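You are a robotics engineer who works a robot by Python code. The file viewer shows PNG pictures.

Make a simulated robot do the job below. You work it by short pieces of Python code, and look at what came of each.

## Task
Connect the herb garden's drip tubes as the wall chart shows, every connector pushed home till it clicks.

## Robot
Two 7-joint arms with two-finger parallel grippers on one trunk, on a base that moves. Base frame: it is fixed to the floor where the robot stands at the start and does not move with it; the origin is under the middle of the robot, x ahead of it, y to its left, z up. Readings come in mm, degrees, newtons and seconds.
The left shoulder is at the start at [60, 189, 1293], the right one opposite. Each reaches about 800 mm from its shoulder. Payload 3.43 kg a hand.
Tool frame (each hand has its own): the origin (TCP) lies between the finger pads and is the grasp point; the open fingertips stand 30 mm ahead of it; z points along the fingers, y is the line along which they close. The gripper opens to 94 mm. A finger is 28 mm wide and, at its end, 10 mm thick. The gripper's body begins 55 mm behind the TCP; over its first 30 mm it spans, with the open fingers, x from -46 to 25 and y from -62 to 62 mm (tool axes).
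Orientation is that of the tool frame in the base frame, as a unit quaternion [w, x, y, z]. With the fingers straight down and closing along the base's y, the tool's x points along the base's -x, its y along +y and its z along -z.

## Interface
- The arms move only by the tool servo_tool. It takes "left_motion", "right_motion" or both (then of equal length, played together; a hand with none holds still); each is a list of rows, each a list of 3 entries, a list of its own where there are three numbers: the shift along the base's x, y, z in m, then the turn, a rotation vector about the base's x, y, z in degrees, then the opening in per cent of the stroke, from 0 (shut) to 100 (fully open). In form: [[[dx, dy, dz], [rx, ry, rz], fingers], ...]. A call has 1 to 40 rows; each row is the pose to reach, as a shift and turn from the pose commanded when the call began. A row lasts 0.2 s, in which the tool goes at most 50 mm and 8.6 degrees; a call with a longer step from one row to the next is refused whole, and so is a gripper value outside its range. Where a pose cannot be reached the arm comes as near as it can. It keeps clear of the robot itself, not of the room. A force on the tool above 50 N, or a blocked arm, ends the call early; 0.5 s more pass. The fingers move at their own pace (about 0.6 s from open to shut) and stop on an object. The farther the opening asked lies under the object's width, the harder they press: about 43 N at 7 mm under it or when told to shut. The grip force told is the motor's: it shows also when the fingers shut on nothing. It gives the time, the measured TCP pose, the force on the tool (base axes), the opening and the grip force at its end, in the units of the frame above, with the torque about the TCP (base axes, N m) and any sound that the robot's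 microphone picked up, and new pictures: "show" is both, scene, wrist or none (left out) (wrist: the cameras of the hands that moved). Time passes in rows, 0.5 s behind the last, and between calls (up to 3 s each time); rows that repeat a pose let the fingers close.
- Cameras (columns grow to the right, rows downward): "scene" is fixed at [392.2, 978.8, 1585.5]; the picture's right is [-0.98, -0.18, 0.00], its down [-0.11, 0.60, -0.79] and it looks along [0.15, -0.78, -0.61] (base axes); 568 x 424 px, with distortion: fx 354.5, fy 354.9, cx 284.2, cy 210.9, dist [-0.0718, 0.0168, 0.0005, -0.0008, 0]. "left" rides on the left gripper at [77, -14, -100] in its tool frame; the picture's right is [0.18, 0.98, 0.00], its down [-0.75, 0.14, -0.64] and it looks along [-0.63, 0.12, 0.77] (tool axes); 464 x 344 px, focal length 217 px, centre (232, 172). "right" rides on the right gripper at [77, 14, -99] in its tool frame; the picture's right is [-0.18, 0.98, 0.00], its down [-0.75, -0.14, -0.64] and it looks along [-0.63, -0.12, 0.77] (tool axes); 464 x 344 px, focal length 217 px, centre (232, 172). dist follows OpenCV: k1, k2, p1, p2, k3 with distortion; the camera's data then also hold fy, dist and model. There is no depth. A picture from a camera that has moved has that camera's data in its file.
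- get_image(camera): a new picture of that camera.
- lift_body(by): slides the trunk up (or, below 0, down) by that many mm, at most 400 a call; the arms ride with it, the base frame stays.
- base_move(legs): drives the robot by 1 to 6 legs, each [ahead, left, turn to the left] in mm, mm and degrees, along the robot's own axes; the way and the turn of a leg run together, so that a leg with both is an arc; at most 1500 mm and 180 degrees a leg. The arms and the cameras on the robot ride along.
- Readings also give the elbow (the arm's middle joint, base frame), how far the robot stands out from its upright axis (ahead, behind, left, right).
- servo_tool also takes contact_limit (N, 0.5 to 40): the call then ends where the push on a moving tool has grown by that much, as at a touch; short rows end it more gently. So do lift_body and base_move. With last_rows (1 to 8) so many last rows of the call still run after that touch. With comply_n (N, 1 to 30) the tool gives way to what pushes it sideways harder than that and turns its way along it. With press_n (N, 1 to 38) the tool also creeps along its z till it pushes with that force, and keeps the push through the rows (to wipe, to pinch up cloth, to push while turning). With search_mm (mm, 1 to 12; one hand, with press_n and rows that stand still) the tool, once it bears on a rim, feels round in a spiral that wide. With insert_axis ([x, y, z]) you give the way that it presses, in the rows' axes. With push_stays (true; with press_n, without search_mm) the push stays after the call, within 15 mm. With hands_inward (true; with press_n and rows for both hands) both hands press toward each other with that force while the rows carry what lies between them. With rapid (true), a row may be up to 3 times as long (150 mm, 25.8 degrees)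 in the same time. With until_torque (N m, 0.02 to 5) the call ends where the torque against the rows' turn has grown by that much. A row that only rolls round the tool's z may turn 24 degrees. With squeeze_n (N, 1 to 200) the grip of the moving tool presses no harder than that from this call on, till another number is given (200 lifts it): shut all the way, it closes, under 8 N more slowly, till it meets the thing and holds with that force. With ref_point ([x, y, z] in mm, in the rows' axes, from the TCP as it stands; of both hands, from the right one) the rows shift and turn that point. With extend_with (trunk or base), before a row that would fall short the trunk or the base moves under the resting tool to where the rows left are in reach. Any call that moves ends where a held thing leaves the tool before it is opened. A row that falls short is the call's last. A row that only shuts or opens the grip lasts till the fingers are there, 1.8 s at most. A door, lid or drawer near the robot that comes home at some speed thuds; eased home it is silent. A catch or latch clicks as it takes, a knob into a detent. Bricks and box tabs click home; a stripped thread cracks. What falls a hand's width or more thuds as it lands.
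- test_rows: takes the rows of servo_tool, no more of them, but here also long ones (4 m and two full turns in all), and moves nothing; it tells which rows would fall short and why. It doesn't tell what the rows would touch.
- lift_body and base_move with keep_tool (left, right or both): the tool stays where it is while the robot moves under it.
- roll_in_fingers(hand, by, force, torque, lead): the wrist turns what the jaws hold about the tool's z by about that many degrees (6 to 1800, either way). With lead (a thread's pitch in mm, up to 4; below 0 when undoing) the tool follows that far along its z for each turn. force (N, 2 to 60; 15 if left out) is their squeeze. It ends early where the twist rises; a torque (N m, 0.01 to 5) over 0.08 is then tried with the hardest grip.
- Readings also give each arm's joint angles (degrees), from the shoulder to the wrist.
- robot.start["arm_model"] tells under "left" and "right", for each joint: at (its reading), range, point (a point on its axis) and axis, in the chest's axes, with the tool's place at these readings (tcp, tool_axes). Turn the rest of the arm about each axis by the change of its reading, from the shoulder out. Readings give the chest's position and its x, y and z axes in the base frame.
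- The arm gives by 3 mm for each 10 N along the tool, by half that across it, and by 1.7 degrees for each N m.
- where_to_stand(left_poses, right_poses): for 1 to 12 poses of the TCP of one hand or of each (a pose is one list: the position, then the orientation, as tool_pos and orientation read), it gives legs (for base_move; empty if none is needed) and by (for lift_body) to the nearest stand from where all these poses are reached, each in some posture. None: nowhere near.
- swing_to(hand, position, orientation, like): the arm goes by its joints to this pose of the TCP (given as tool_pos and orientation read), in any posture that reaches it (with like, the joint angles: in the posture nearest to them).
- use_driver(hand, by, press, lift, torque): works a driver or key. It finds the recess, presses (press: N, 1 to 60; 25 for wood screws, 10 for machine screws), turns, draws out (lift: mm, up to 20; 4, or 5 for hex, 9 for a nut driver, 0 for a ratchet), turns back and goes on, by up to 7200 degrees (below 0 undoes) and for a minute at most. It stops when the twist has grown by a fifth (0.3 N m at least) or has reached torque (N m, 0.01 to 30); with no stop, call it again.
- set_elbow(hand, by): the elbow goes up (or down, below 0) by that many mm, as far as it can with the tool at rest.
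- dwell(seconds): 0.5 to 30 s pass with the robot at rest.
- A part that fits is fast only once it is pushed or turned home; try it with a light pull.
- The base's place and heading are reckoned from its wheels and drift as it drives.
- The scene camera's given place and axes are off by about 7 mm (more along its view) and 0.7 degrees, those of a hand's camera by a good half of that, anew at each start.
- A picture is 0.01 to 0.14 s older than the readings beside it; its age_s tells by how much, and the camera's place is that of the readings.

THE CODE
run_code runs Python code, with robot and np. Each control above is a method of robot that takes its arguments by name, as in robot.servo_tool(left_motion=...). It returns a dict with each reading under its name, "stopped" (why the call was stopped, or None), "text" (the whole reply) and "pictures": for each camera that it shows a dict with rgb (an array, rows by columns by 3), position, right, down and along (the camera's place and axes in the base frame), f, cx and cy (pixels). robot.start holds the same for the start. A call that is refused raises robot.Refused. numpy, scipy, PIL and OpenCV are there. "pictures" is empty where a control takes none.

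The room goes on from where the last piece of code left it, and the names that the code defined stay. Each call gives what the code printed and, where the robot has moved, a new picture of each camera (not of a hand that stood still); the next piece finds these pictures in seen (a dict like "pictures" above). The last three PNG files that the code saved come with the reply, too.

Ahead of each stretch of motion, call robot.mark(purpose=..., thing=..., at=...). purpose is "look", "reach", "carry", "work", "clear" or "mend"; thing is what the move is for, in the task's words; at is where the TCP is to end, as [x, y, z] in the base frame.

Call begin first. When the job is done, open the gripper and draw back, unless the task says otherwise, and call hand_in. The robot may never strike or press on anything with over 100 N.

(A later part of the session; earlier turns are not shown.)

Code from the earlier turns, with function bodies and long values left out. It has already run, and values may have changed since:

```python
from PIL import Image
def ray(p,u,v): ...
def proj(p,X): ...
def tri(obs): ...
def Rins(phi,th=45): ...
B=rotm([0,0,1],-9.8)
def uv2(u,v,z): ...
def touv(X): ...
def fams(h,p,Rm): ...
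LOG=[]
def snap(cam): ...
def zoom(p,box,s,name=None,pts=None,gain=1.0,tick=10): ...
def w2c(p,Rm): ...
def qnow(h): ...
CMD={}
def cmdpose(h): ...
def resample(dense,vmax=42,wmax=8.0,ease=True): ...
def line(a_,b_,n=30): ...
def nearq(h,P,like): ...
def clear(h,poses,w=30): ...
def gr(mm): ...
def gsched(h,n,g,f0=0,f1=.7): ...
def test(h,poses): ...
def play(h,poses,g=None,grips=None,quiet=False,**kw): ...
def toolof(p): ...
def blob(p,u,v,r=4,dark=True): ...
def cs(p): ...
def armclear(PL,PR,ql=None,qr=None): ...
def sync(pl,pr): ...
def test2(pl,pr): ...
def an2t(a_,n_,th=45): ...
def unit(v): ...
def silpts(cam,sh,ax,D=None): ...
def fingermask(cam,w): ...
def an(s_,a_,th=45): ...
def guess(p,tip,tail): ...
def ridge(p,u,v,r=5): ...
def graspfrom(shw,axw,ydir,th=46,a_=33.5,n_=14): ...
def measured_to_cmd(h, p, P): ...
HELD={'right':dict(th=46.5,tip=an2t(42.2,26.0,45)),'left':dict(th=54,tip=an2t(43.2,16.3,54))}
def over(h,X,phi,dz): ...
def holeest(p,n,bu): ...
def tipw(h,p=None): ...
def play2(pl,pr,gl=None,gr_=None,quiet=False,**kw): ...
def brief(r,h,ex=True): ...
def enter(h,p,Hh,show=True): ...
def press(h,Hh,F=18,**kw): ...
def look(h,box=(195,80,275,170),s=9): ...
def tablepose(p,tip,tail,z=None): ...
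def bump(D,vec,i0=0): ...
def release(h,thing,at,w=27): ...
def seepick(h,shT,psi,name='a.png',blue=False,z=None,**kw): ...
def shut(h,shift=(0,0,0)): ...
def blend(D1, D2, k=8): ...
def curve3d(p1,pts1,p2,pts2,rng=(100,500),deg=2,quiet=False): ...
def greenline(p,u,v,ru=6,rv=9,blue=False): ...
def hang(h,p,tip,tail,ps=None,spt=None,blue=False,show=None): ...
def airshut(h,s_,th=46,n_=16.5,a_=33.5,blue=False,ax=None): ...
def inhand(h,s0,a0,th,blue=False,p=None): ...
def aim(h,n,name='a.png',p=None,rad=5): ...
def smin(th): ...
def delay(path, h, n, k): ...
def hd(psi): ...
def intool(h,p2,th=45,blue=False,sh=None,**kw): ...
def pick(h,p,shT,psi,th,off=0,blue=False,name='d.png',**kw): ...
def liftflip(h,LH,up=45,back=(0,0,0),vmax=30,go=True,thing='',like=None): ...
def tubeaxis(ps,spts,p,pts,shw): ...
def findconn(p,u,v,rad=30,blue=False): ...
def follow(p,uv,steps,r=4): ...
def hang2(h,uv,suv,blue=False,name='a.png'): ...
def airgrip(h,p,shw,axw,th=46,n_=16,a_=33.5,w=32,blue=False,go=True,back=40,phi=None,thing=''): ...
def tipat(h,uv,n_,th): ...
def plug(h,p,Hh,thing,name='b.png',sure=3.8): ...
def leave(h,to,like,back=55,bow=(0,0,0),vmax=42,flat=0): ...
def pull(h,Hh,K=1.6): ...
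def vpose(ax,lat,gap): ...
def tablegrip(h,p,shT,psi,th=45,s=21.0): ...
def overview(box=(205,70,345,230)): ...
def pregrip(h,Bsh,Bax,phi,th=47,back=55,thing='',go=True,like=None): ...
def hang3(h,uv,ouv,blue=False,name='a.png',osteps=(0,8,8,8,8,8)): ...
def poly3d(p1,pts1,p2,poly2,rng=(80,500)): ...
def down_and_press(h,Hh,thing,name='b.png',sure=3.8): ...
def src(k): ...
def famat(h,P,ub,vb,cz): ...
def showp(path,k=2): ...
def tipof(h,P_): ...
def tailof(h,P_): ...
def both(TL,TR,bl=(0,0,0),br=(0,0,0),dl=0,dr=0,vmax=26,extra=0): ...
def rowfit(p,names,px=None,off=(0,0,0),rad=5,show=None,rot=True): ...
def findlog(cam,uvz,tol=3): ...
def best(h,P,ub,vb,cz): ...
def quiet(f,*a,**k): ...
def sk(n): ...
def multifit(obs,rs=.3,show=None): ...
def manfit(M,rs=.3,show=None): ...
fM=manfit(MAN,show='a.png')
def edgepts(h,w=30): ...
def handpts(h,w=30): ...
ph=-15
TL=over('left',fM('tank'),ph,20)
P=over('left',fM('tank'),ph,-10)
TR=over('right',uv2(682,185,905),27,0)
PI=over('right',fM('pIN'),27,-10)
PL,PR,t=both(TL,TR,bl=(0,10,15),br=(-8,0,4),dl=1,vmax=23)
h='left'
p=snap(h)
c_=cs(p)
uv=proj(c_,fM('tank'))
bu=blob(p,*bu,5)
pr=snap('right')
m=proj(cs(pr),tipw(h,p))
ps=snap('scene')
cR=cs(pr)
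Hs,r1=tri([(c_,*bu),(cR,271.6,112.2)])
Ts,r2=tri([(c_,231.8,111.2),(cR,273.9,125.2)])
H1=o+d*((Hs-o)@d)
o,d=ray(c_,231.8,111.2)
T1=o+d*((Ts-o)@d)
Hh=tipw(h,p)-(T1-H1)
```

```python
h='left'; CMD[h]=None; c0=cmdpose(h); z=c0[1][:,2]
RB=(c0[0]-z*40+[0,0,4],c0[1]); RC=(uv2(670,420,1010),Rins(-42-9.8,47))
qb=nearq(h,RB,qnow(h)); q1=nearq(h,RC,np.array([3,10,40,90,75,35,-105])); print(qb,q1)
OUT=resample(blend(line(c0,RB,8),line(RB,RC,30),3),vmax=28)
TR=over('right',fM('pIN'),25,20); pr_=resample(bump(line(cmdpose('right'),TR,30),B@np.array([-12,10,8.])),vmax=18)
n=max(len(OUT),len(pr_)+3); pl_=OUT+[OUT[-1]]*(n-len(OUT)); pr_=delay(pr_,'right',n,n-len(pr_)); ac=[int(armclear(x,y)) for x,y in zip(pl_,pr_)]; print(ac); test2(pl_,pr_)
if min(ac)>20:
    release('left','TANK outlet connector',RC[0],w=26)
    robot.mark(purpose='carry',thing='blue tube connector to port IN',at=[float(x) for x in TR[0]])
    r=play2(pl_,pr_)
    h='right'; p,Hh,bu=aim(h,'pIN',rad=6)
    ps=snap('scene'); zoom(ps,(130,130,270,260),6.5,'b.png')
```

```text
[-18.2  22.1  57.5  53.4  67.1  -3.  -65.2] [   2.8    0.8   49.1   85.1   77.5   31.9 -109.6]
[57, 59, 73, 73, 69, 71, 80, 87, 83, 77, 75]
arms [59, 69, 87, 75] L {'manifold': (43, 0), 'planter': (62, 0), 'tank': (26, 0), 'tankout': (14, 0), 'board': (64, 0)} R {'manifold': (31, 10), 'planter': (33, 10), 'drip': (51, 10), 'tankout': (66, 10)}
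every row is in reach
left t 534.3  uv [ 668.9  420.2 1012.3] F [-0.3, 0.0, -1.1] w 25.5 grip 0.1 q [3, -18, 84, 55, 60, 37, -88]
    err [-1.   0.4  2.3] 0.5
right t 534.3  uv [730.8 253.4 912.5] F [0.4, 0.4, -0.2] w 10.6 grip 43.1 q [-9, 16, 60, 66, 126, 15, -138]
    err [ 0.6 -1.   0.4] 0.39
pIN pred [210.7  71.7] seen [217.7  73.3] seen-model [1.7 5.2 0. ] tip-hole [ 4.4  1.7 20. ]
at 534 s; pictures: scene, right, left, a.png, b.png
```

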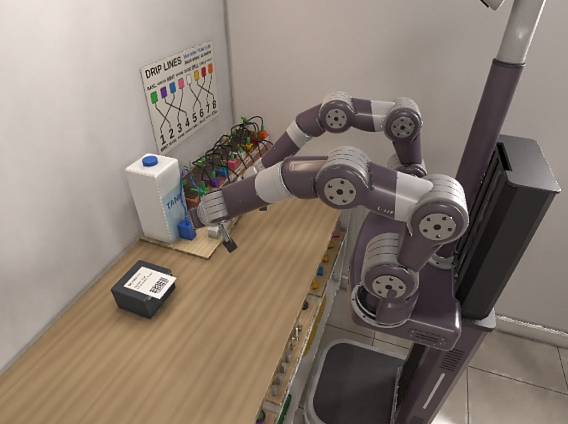

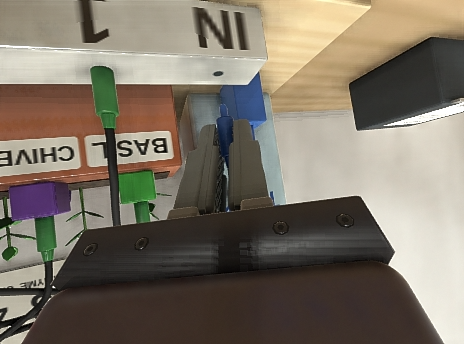

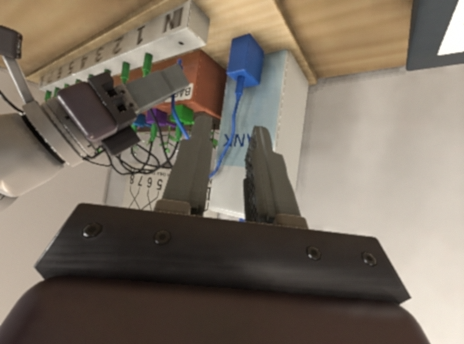

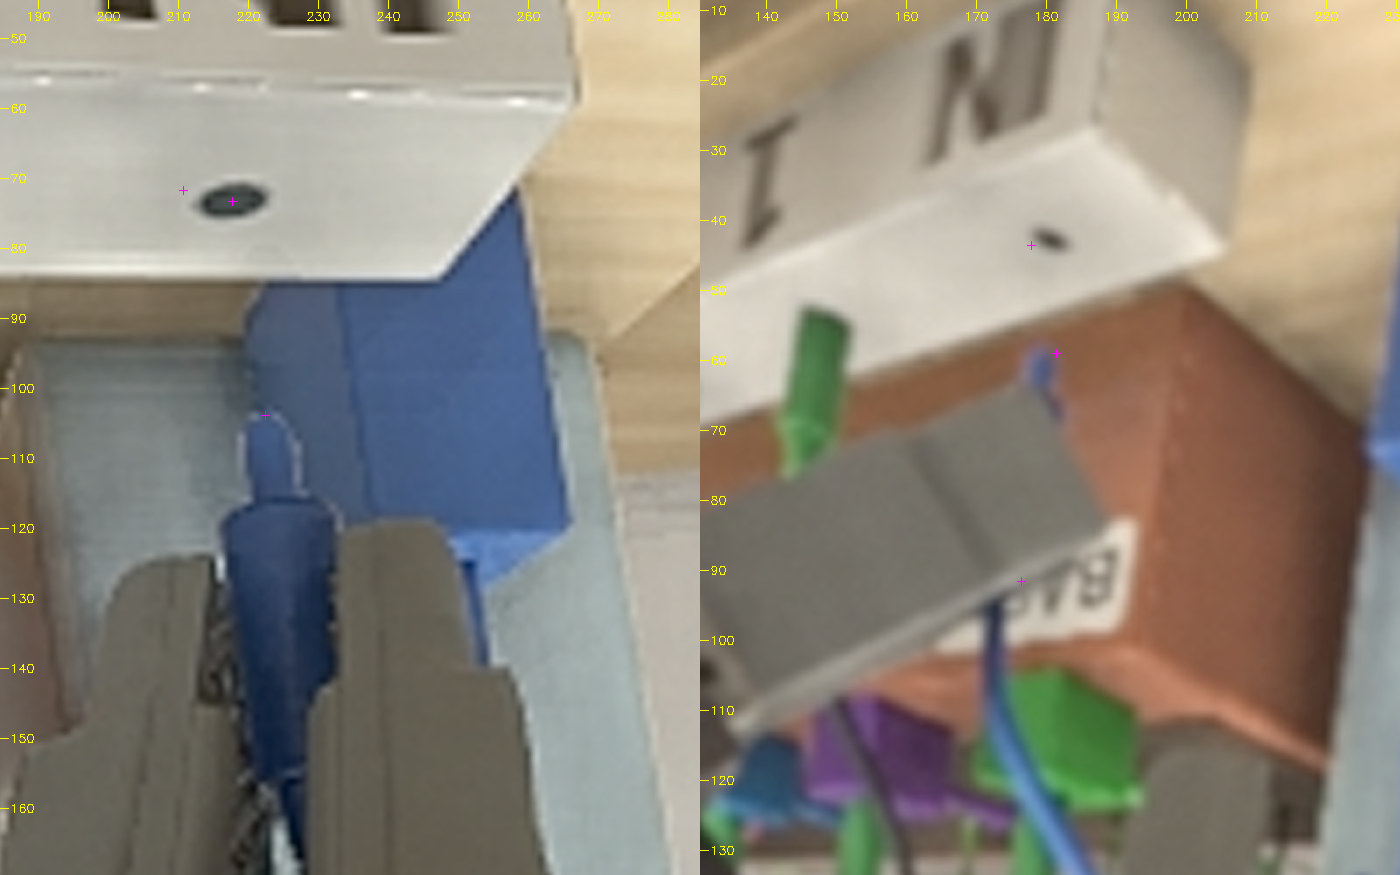

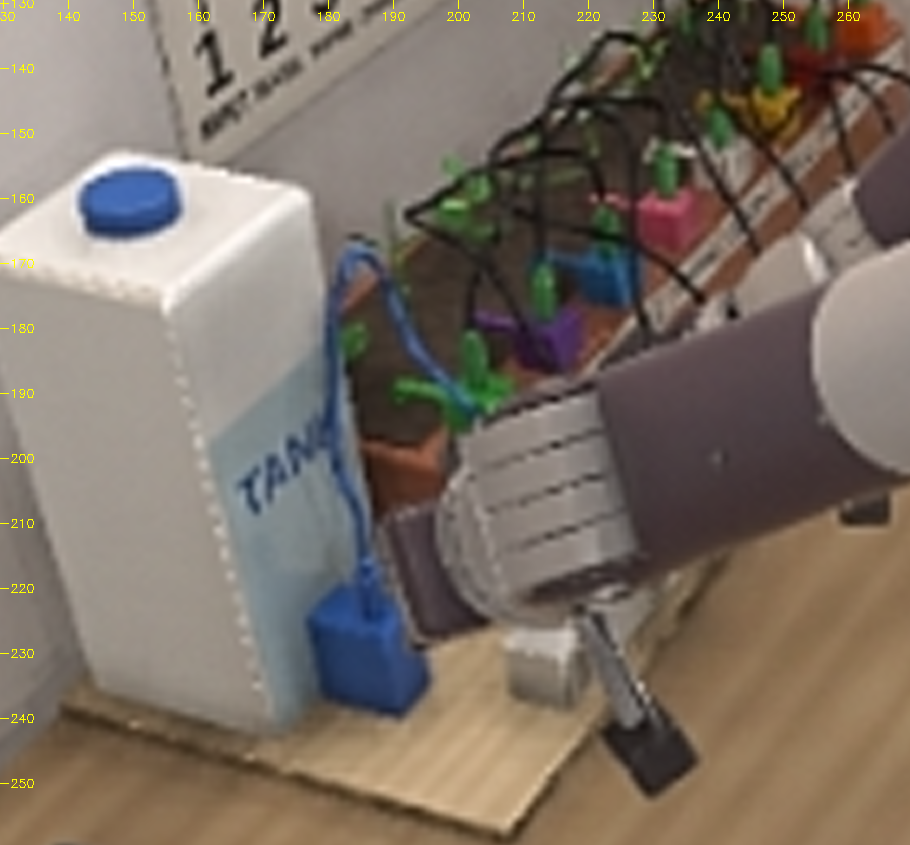

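```python
pl=snap('left'); cL=cs(pl); cR=cs(p)
Hs,r1=tri([(cR,*bu),(cL,180.5,42.6)]); Ts,r2=tri([(cR,222.5,103.9),(cL,179.6,58.2)]); print(touv(Hs),touv(Ts),r1,r2,'tip-hole',touv(Ts-Hs),'model tip',touv(tipw(h,p)))
o,d=ray(cR,*bu); H1=o+d*((Hs-o)@d); o,d2=ray(cR,222.5,103.9); T1=o+d2*((Ts-o)@d2); T,Rm=toolof(p); print(an(Rm.T@(T1-T),an2t(1,0,47),47),touv(H1),touv(T1-H1),touv(fM('pIN')))
```

```text
[742.9 260.5 849.5] [744.5 261.3 869.7] [array([ 0.1, -0.7]), array([0. , 0.4])] [array([ 0.1, -0.6]), array([0. , 0.3])] tip-hole [ 1.7  0.8 20.2] model tip [746.9 261.9 869.2]
a 43.2 n 14.2 y 0.5 th 47.0 side 0.0 [743.1 260.4 849.9] [ 1.6  0.8 20.1] [745.6 261.8 848.4]
at 534 s; pictures: none, as the robot has not moved
```

```python
HELD[h]['tip']=tipat(h,(222.5,103.9),15.2,47); Hh=tipw(h,p)-(T1-H1); print(touv(Hh))
ok=plug(h,p,Hh,'port IN',sure=2.3)
```

```text
[744.1 260.8 849.5]
offset before entry [-0.5 -0.2  2. ]
t 537.5 STOP uv [728.8 253.  887.8] F [0.4, 1.0, -0.2] w 10.6 grip 42.9 q [-9, 17, 66, 61, 130, 16, -142]
depth 4.9 False
t 538.7  uv [727.6 254.3 880.1] F [-1.8, 3.2, 12.8] w 10.6 grip 43.0 q [-9, 18, 68, 58, 131, 17, -143]
    heard: snap
depth 12.4 xy [-1.6  1.2]
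t 539.6  uv [728.8 253.5 882.5] F [0.3, 1.2, -8.4] w 10.6 grip 43.1 q [-9, 17, 66, 60, 130, 16, -142]
after pull depth 10.3
NOT SEATED
at 540 s; pictures: scene, right, b.png
```

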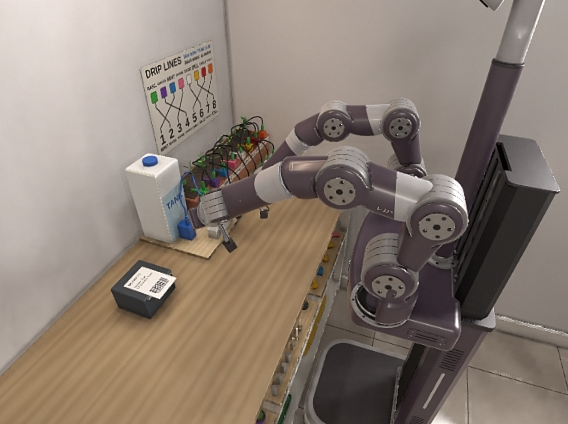

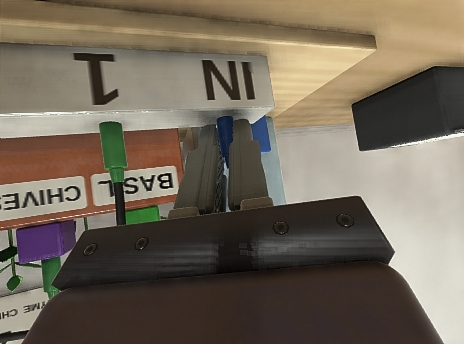

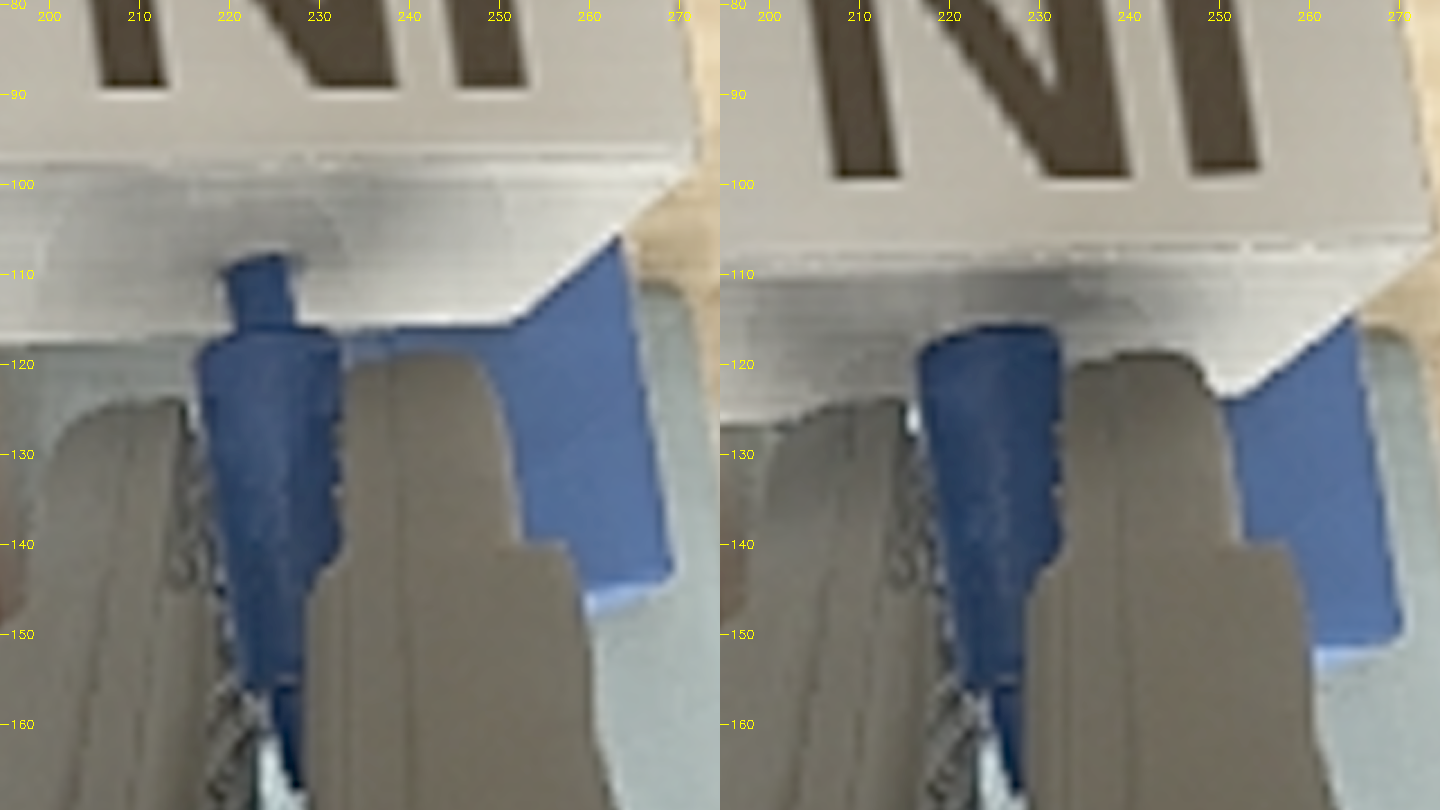

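```python
h='right'; CMD[h]=None; c0=cmdpose(h); z=c0[1][:,2]
RB=(c0[0]-z*42+[0,0,4],c0[1]); PK_=(uv2(610,170,1010),Rins(20-9.8,47))
path=resample(blend(line(c0,RB,10),line(RB,PK_,30),4),vmax=28); t=test(h,path); print(t,min(int(armclear(cmdpose('left'),P_)) for P_ in path))
if 'every row' in t:
    release(h,'port IN connector',PK_[0],w=28)
    r=play(h,path,grips=gsched(h,len(path),gr(45),.4,1))
    print([l for l in r['text'].split('\n') if 'heard' in l])
ps,pl,pr=overview((120,100,300,260))
```

```text
every row is in reach 86
t 543.3  uv [ 610.3  170.3 1011.8] F [0.1, 0.6, -1.0] w 45.4 grip 0.0 q [2, -18, 55, 104, 111, 17, -127]
    err [0.4 0.2 1.8] 0.62
[]
at 543 s; pictures: scene, right, a.png, b.png
```

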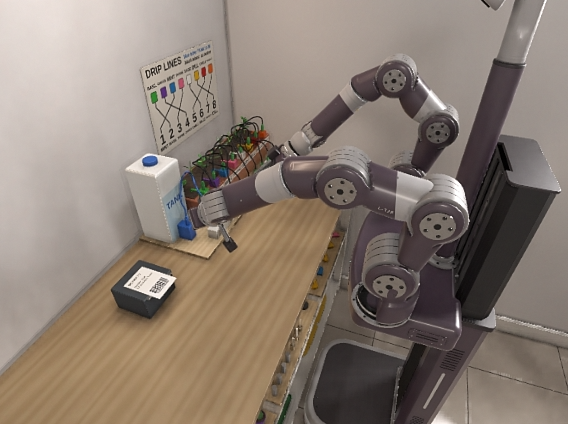

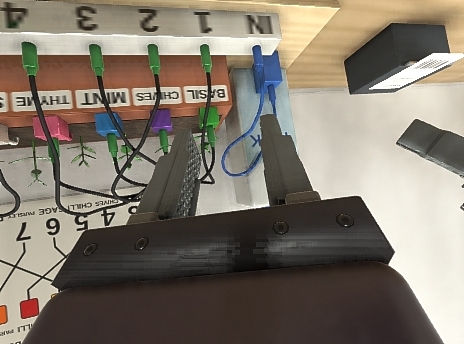

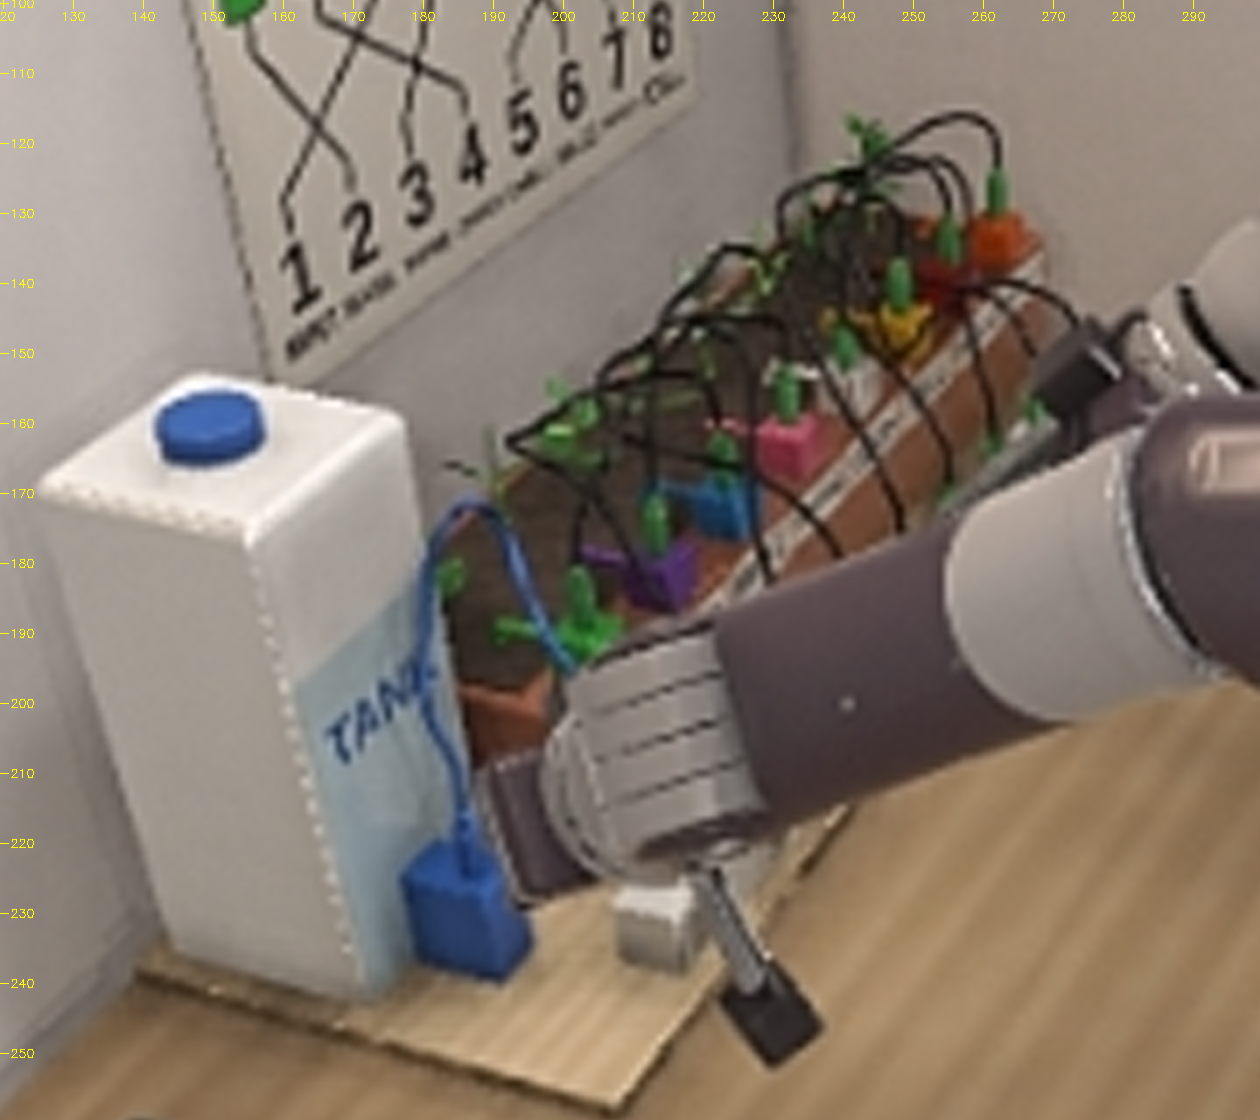

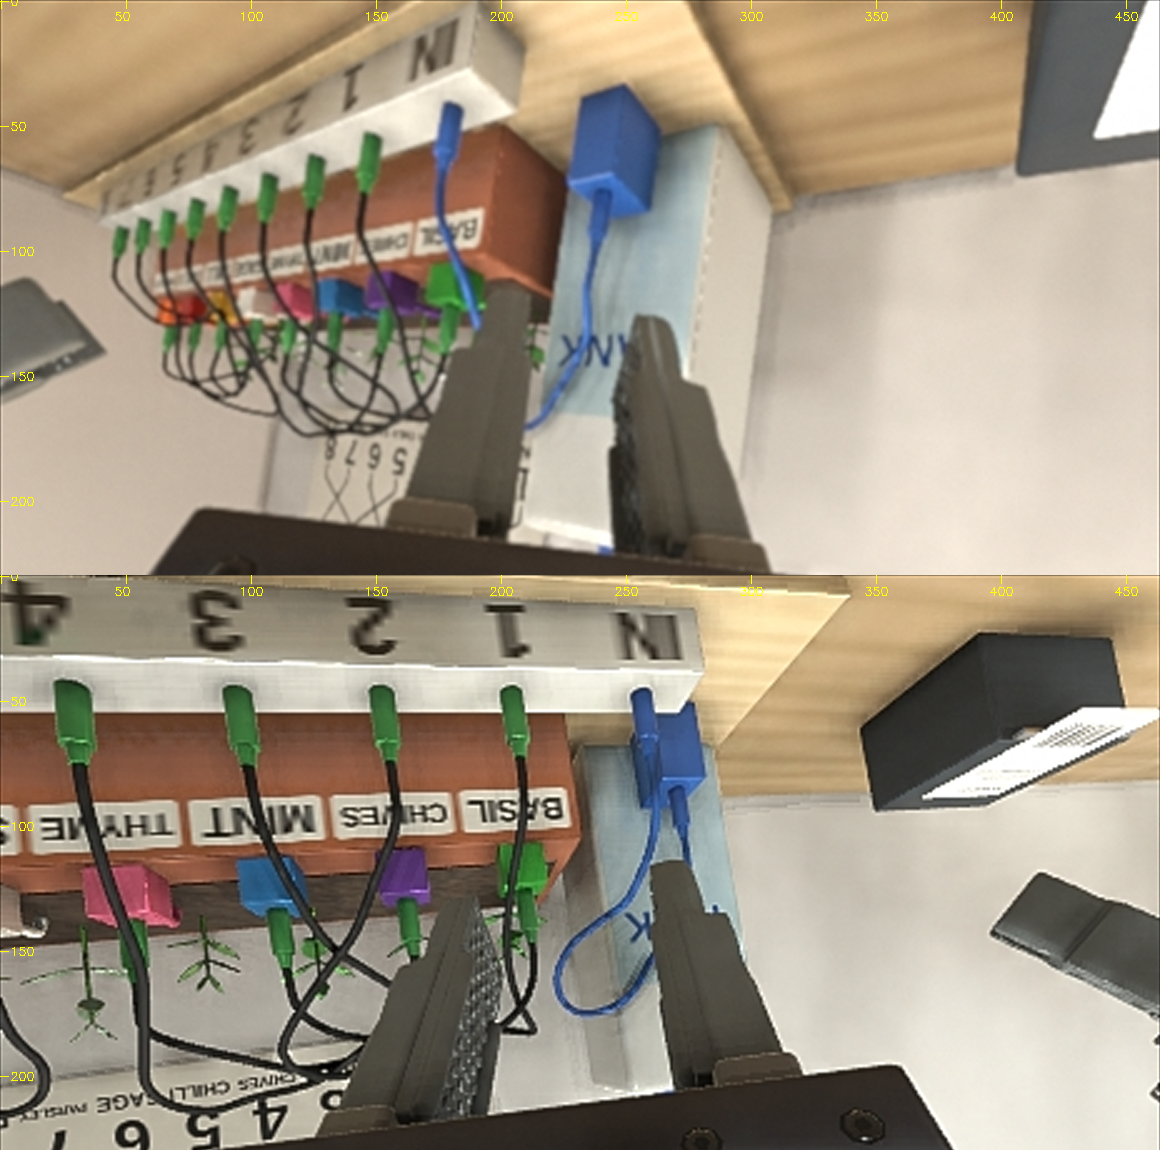

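```python
def rot(im): return np.ascontiguousarray(im[::-1,::-1])
Image.fromarray(rot(zoom(pr,(10,25,300,170),6,gain=1.25,tick=1000))).save('a.png')
Image.fromarray(rot(zoom(pl,(35,30,275,185),7,gain=1.25,tick=1000))).save('b.png')
pq=LOG[findlog('right',np.array([617,25,1072.]),6)[-1]] if findlog('right',np.array([617,25,1072.]),6) else None
c_=cs(pl); ims=[]
for n in ['p8','p7','p6','p5','p4','p3','p2','p1','pIN','tank']:
    X=fM(n); a1=proj(c_,X); a2=proj(c_,X+[0,0,33.8]); m=(a1+a2)/2; ims.append(rot(zoom(pl,(round(m[0])-9,round(m[1])-20,round(m[0])+9,round(m[1])+20),9,pts=[a1,a2],gain=1.25,tick=1000)))
ims2=[]
for n in ['orange','red','yellow','white','pink','blue','purple','green']:
    X=fM(n); a1=proj(c_,X); a2=proj(c_,X+[0,0,33.8]); m=(a1+a2)/2; ims2.append(rot(zoom(pl,(round(m[0])-9,round(m[1])-20,round(m[0])+9,round(m[1])+20),9,pts=[a1,a2],gain=1.25,tick=1000)))
ims2+=[np.zeros_like(ims2[0])]*2
Image.fromarray(np.vstack([np.hstack(ims),np.hstack(ims2)])).save('c.png')
```

```text
at 543 s; pictures: a.png, b.png, c.png
```

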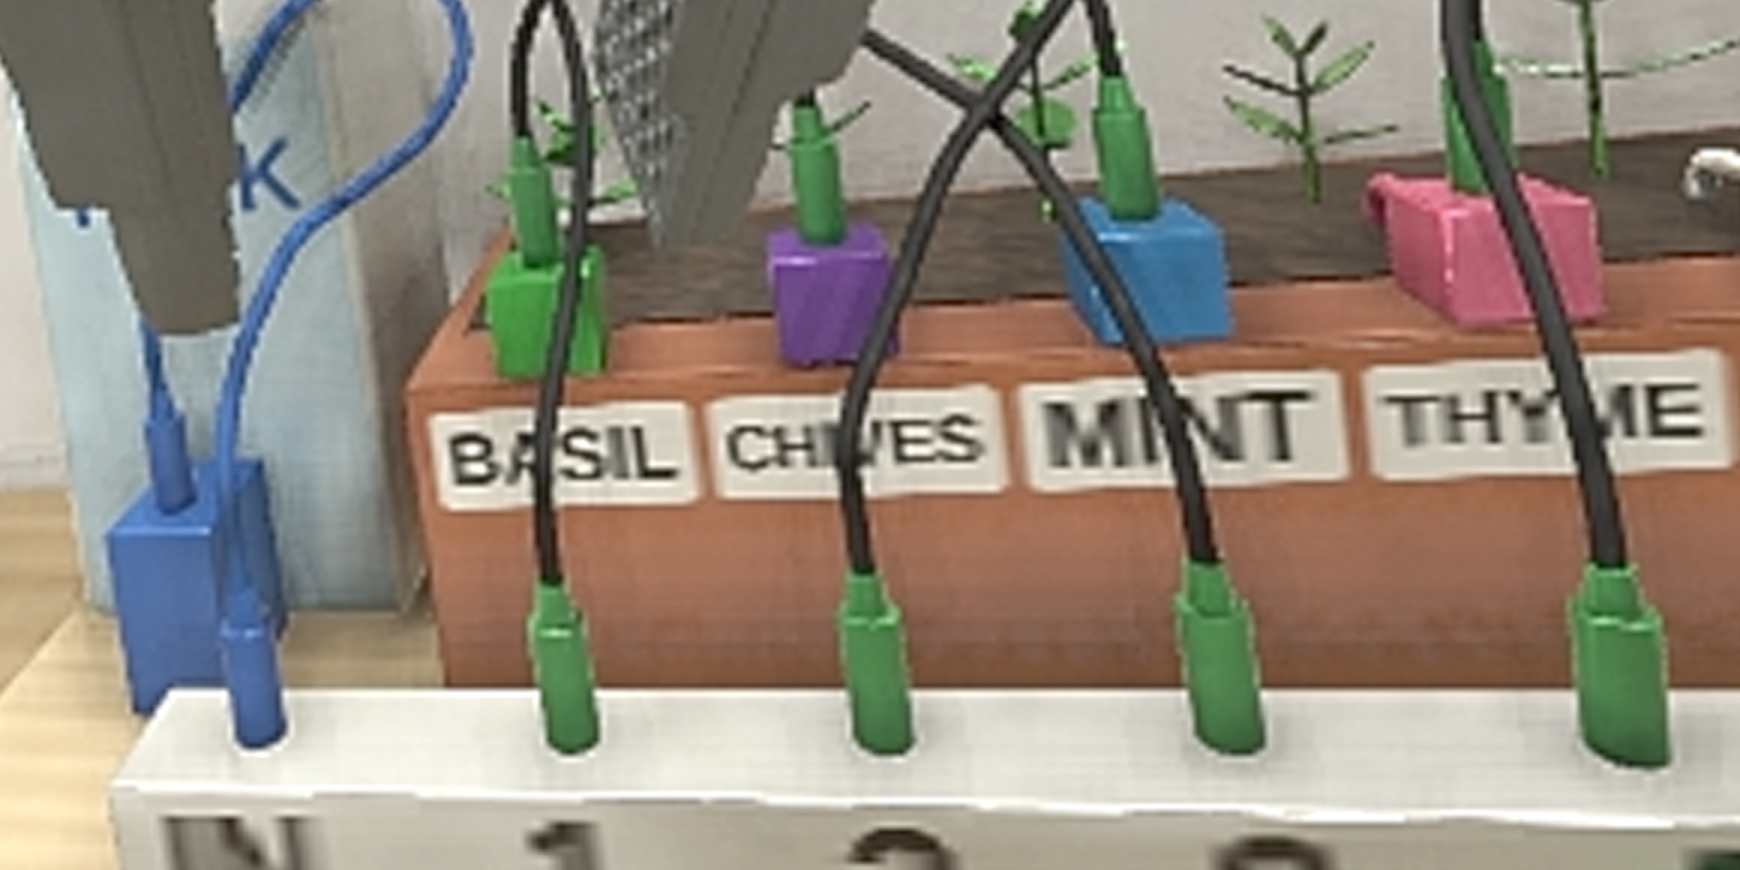

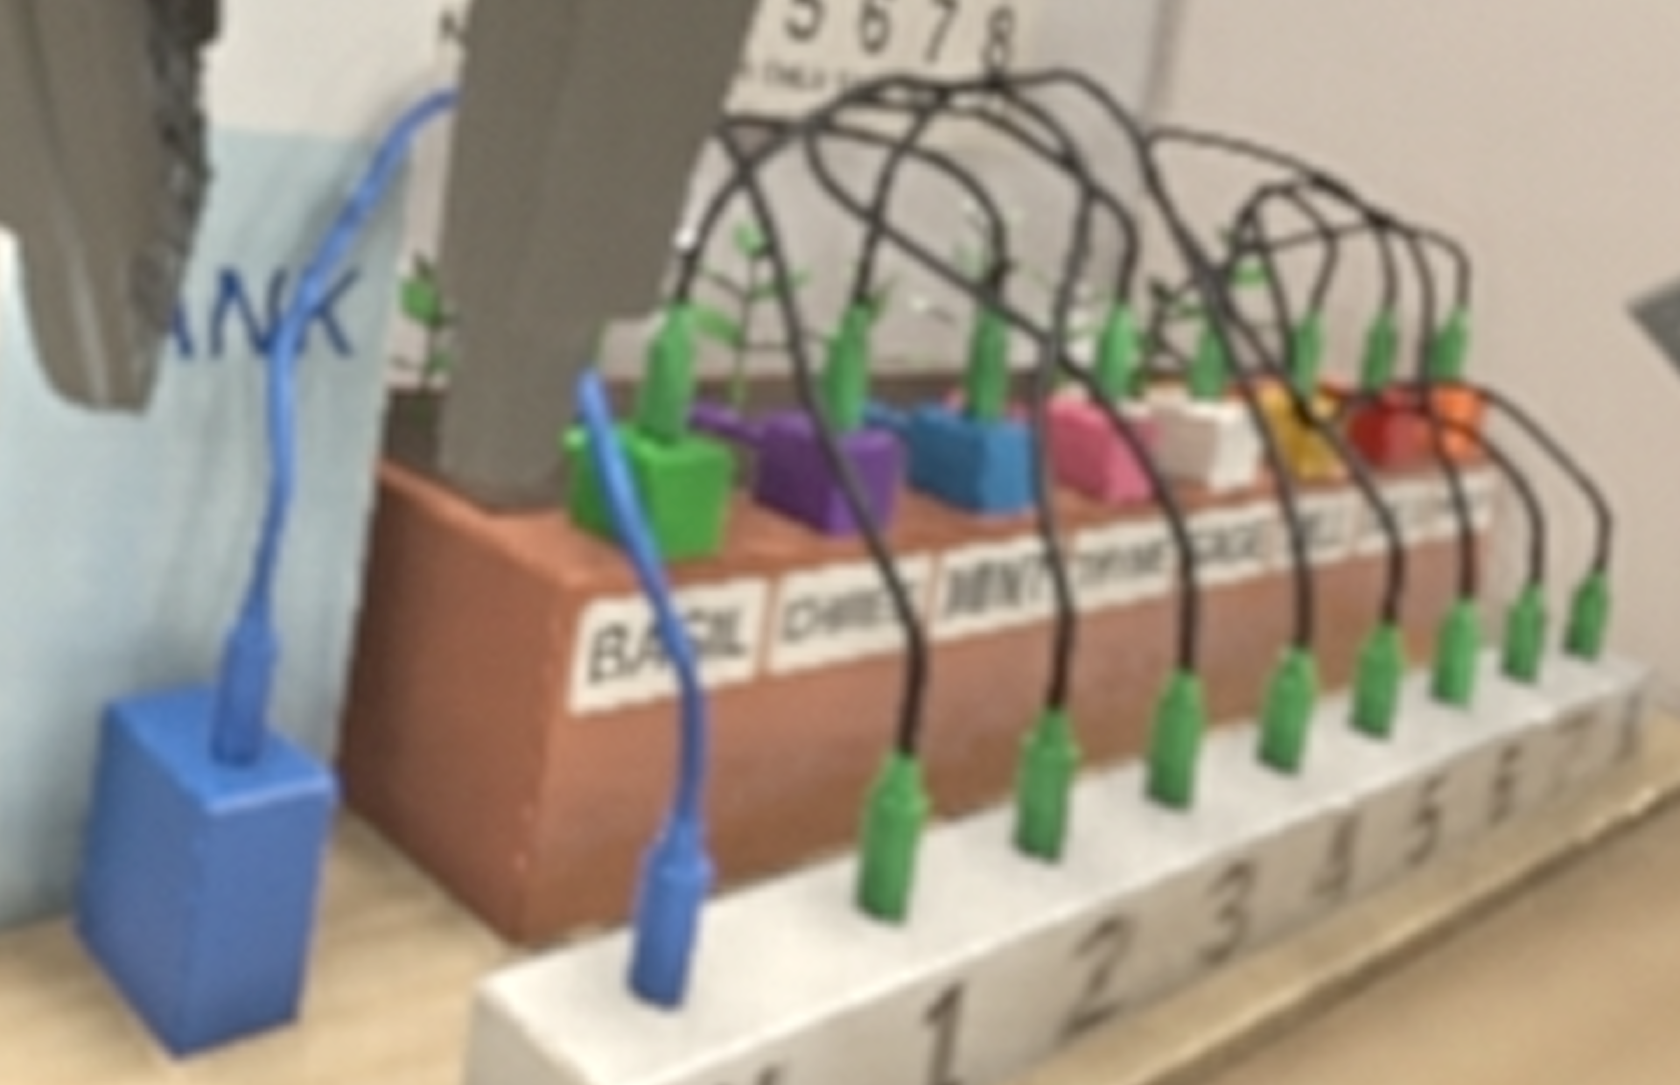

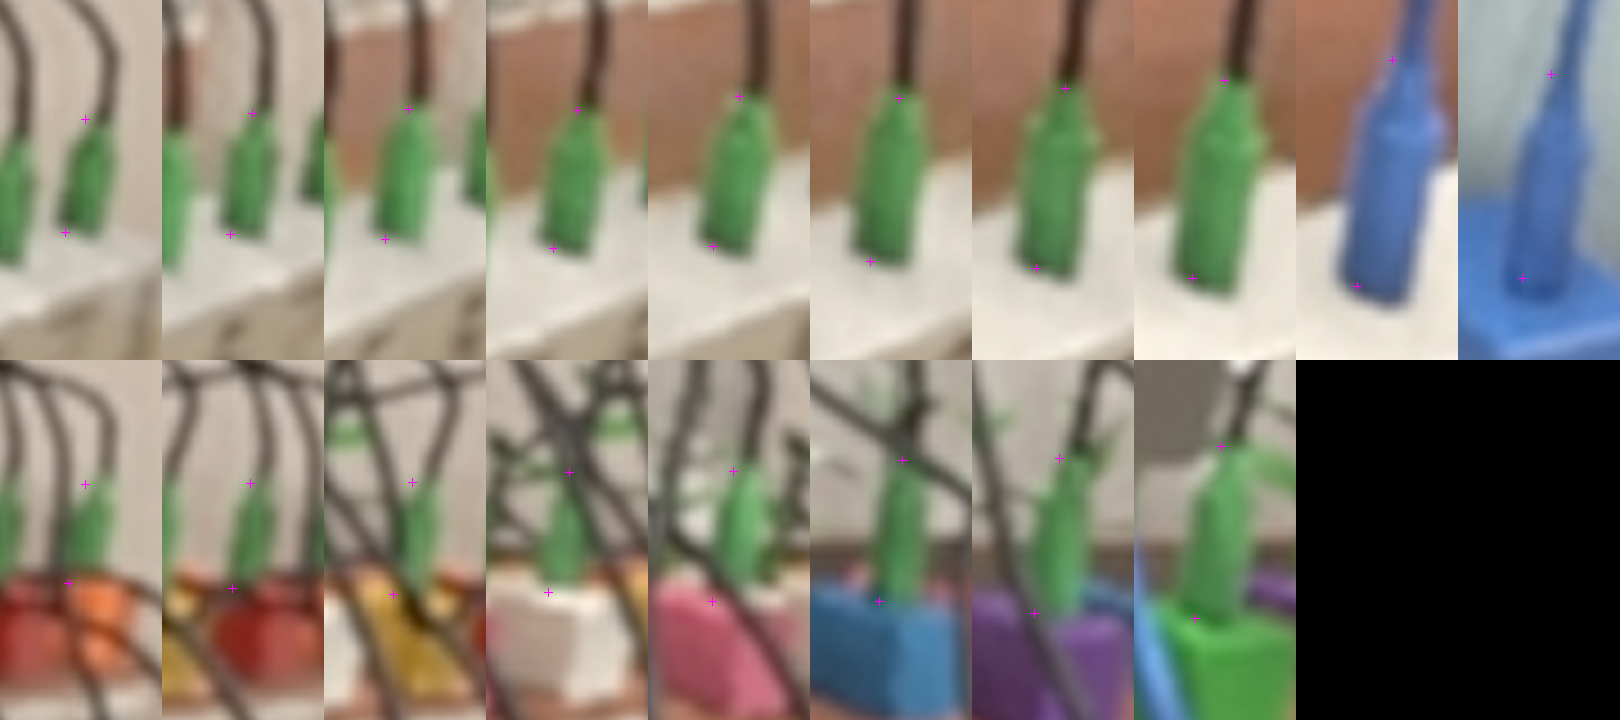

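Request:
hand_in()

```text
Handed in.
```

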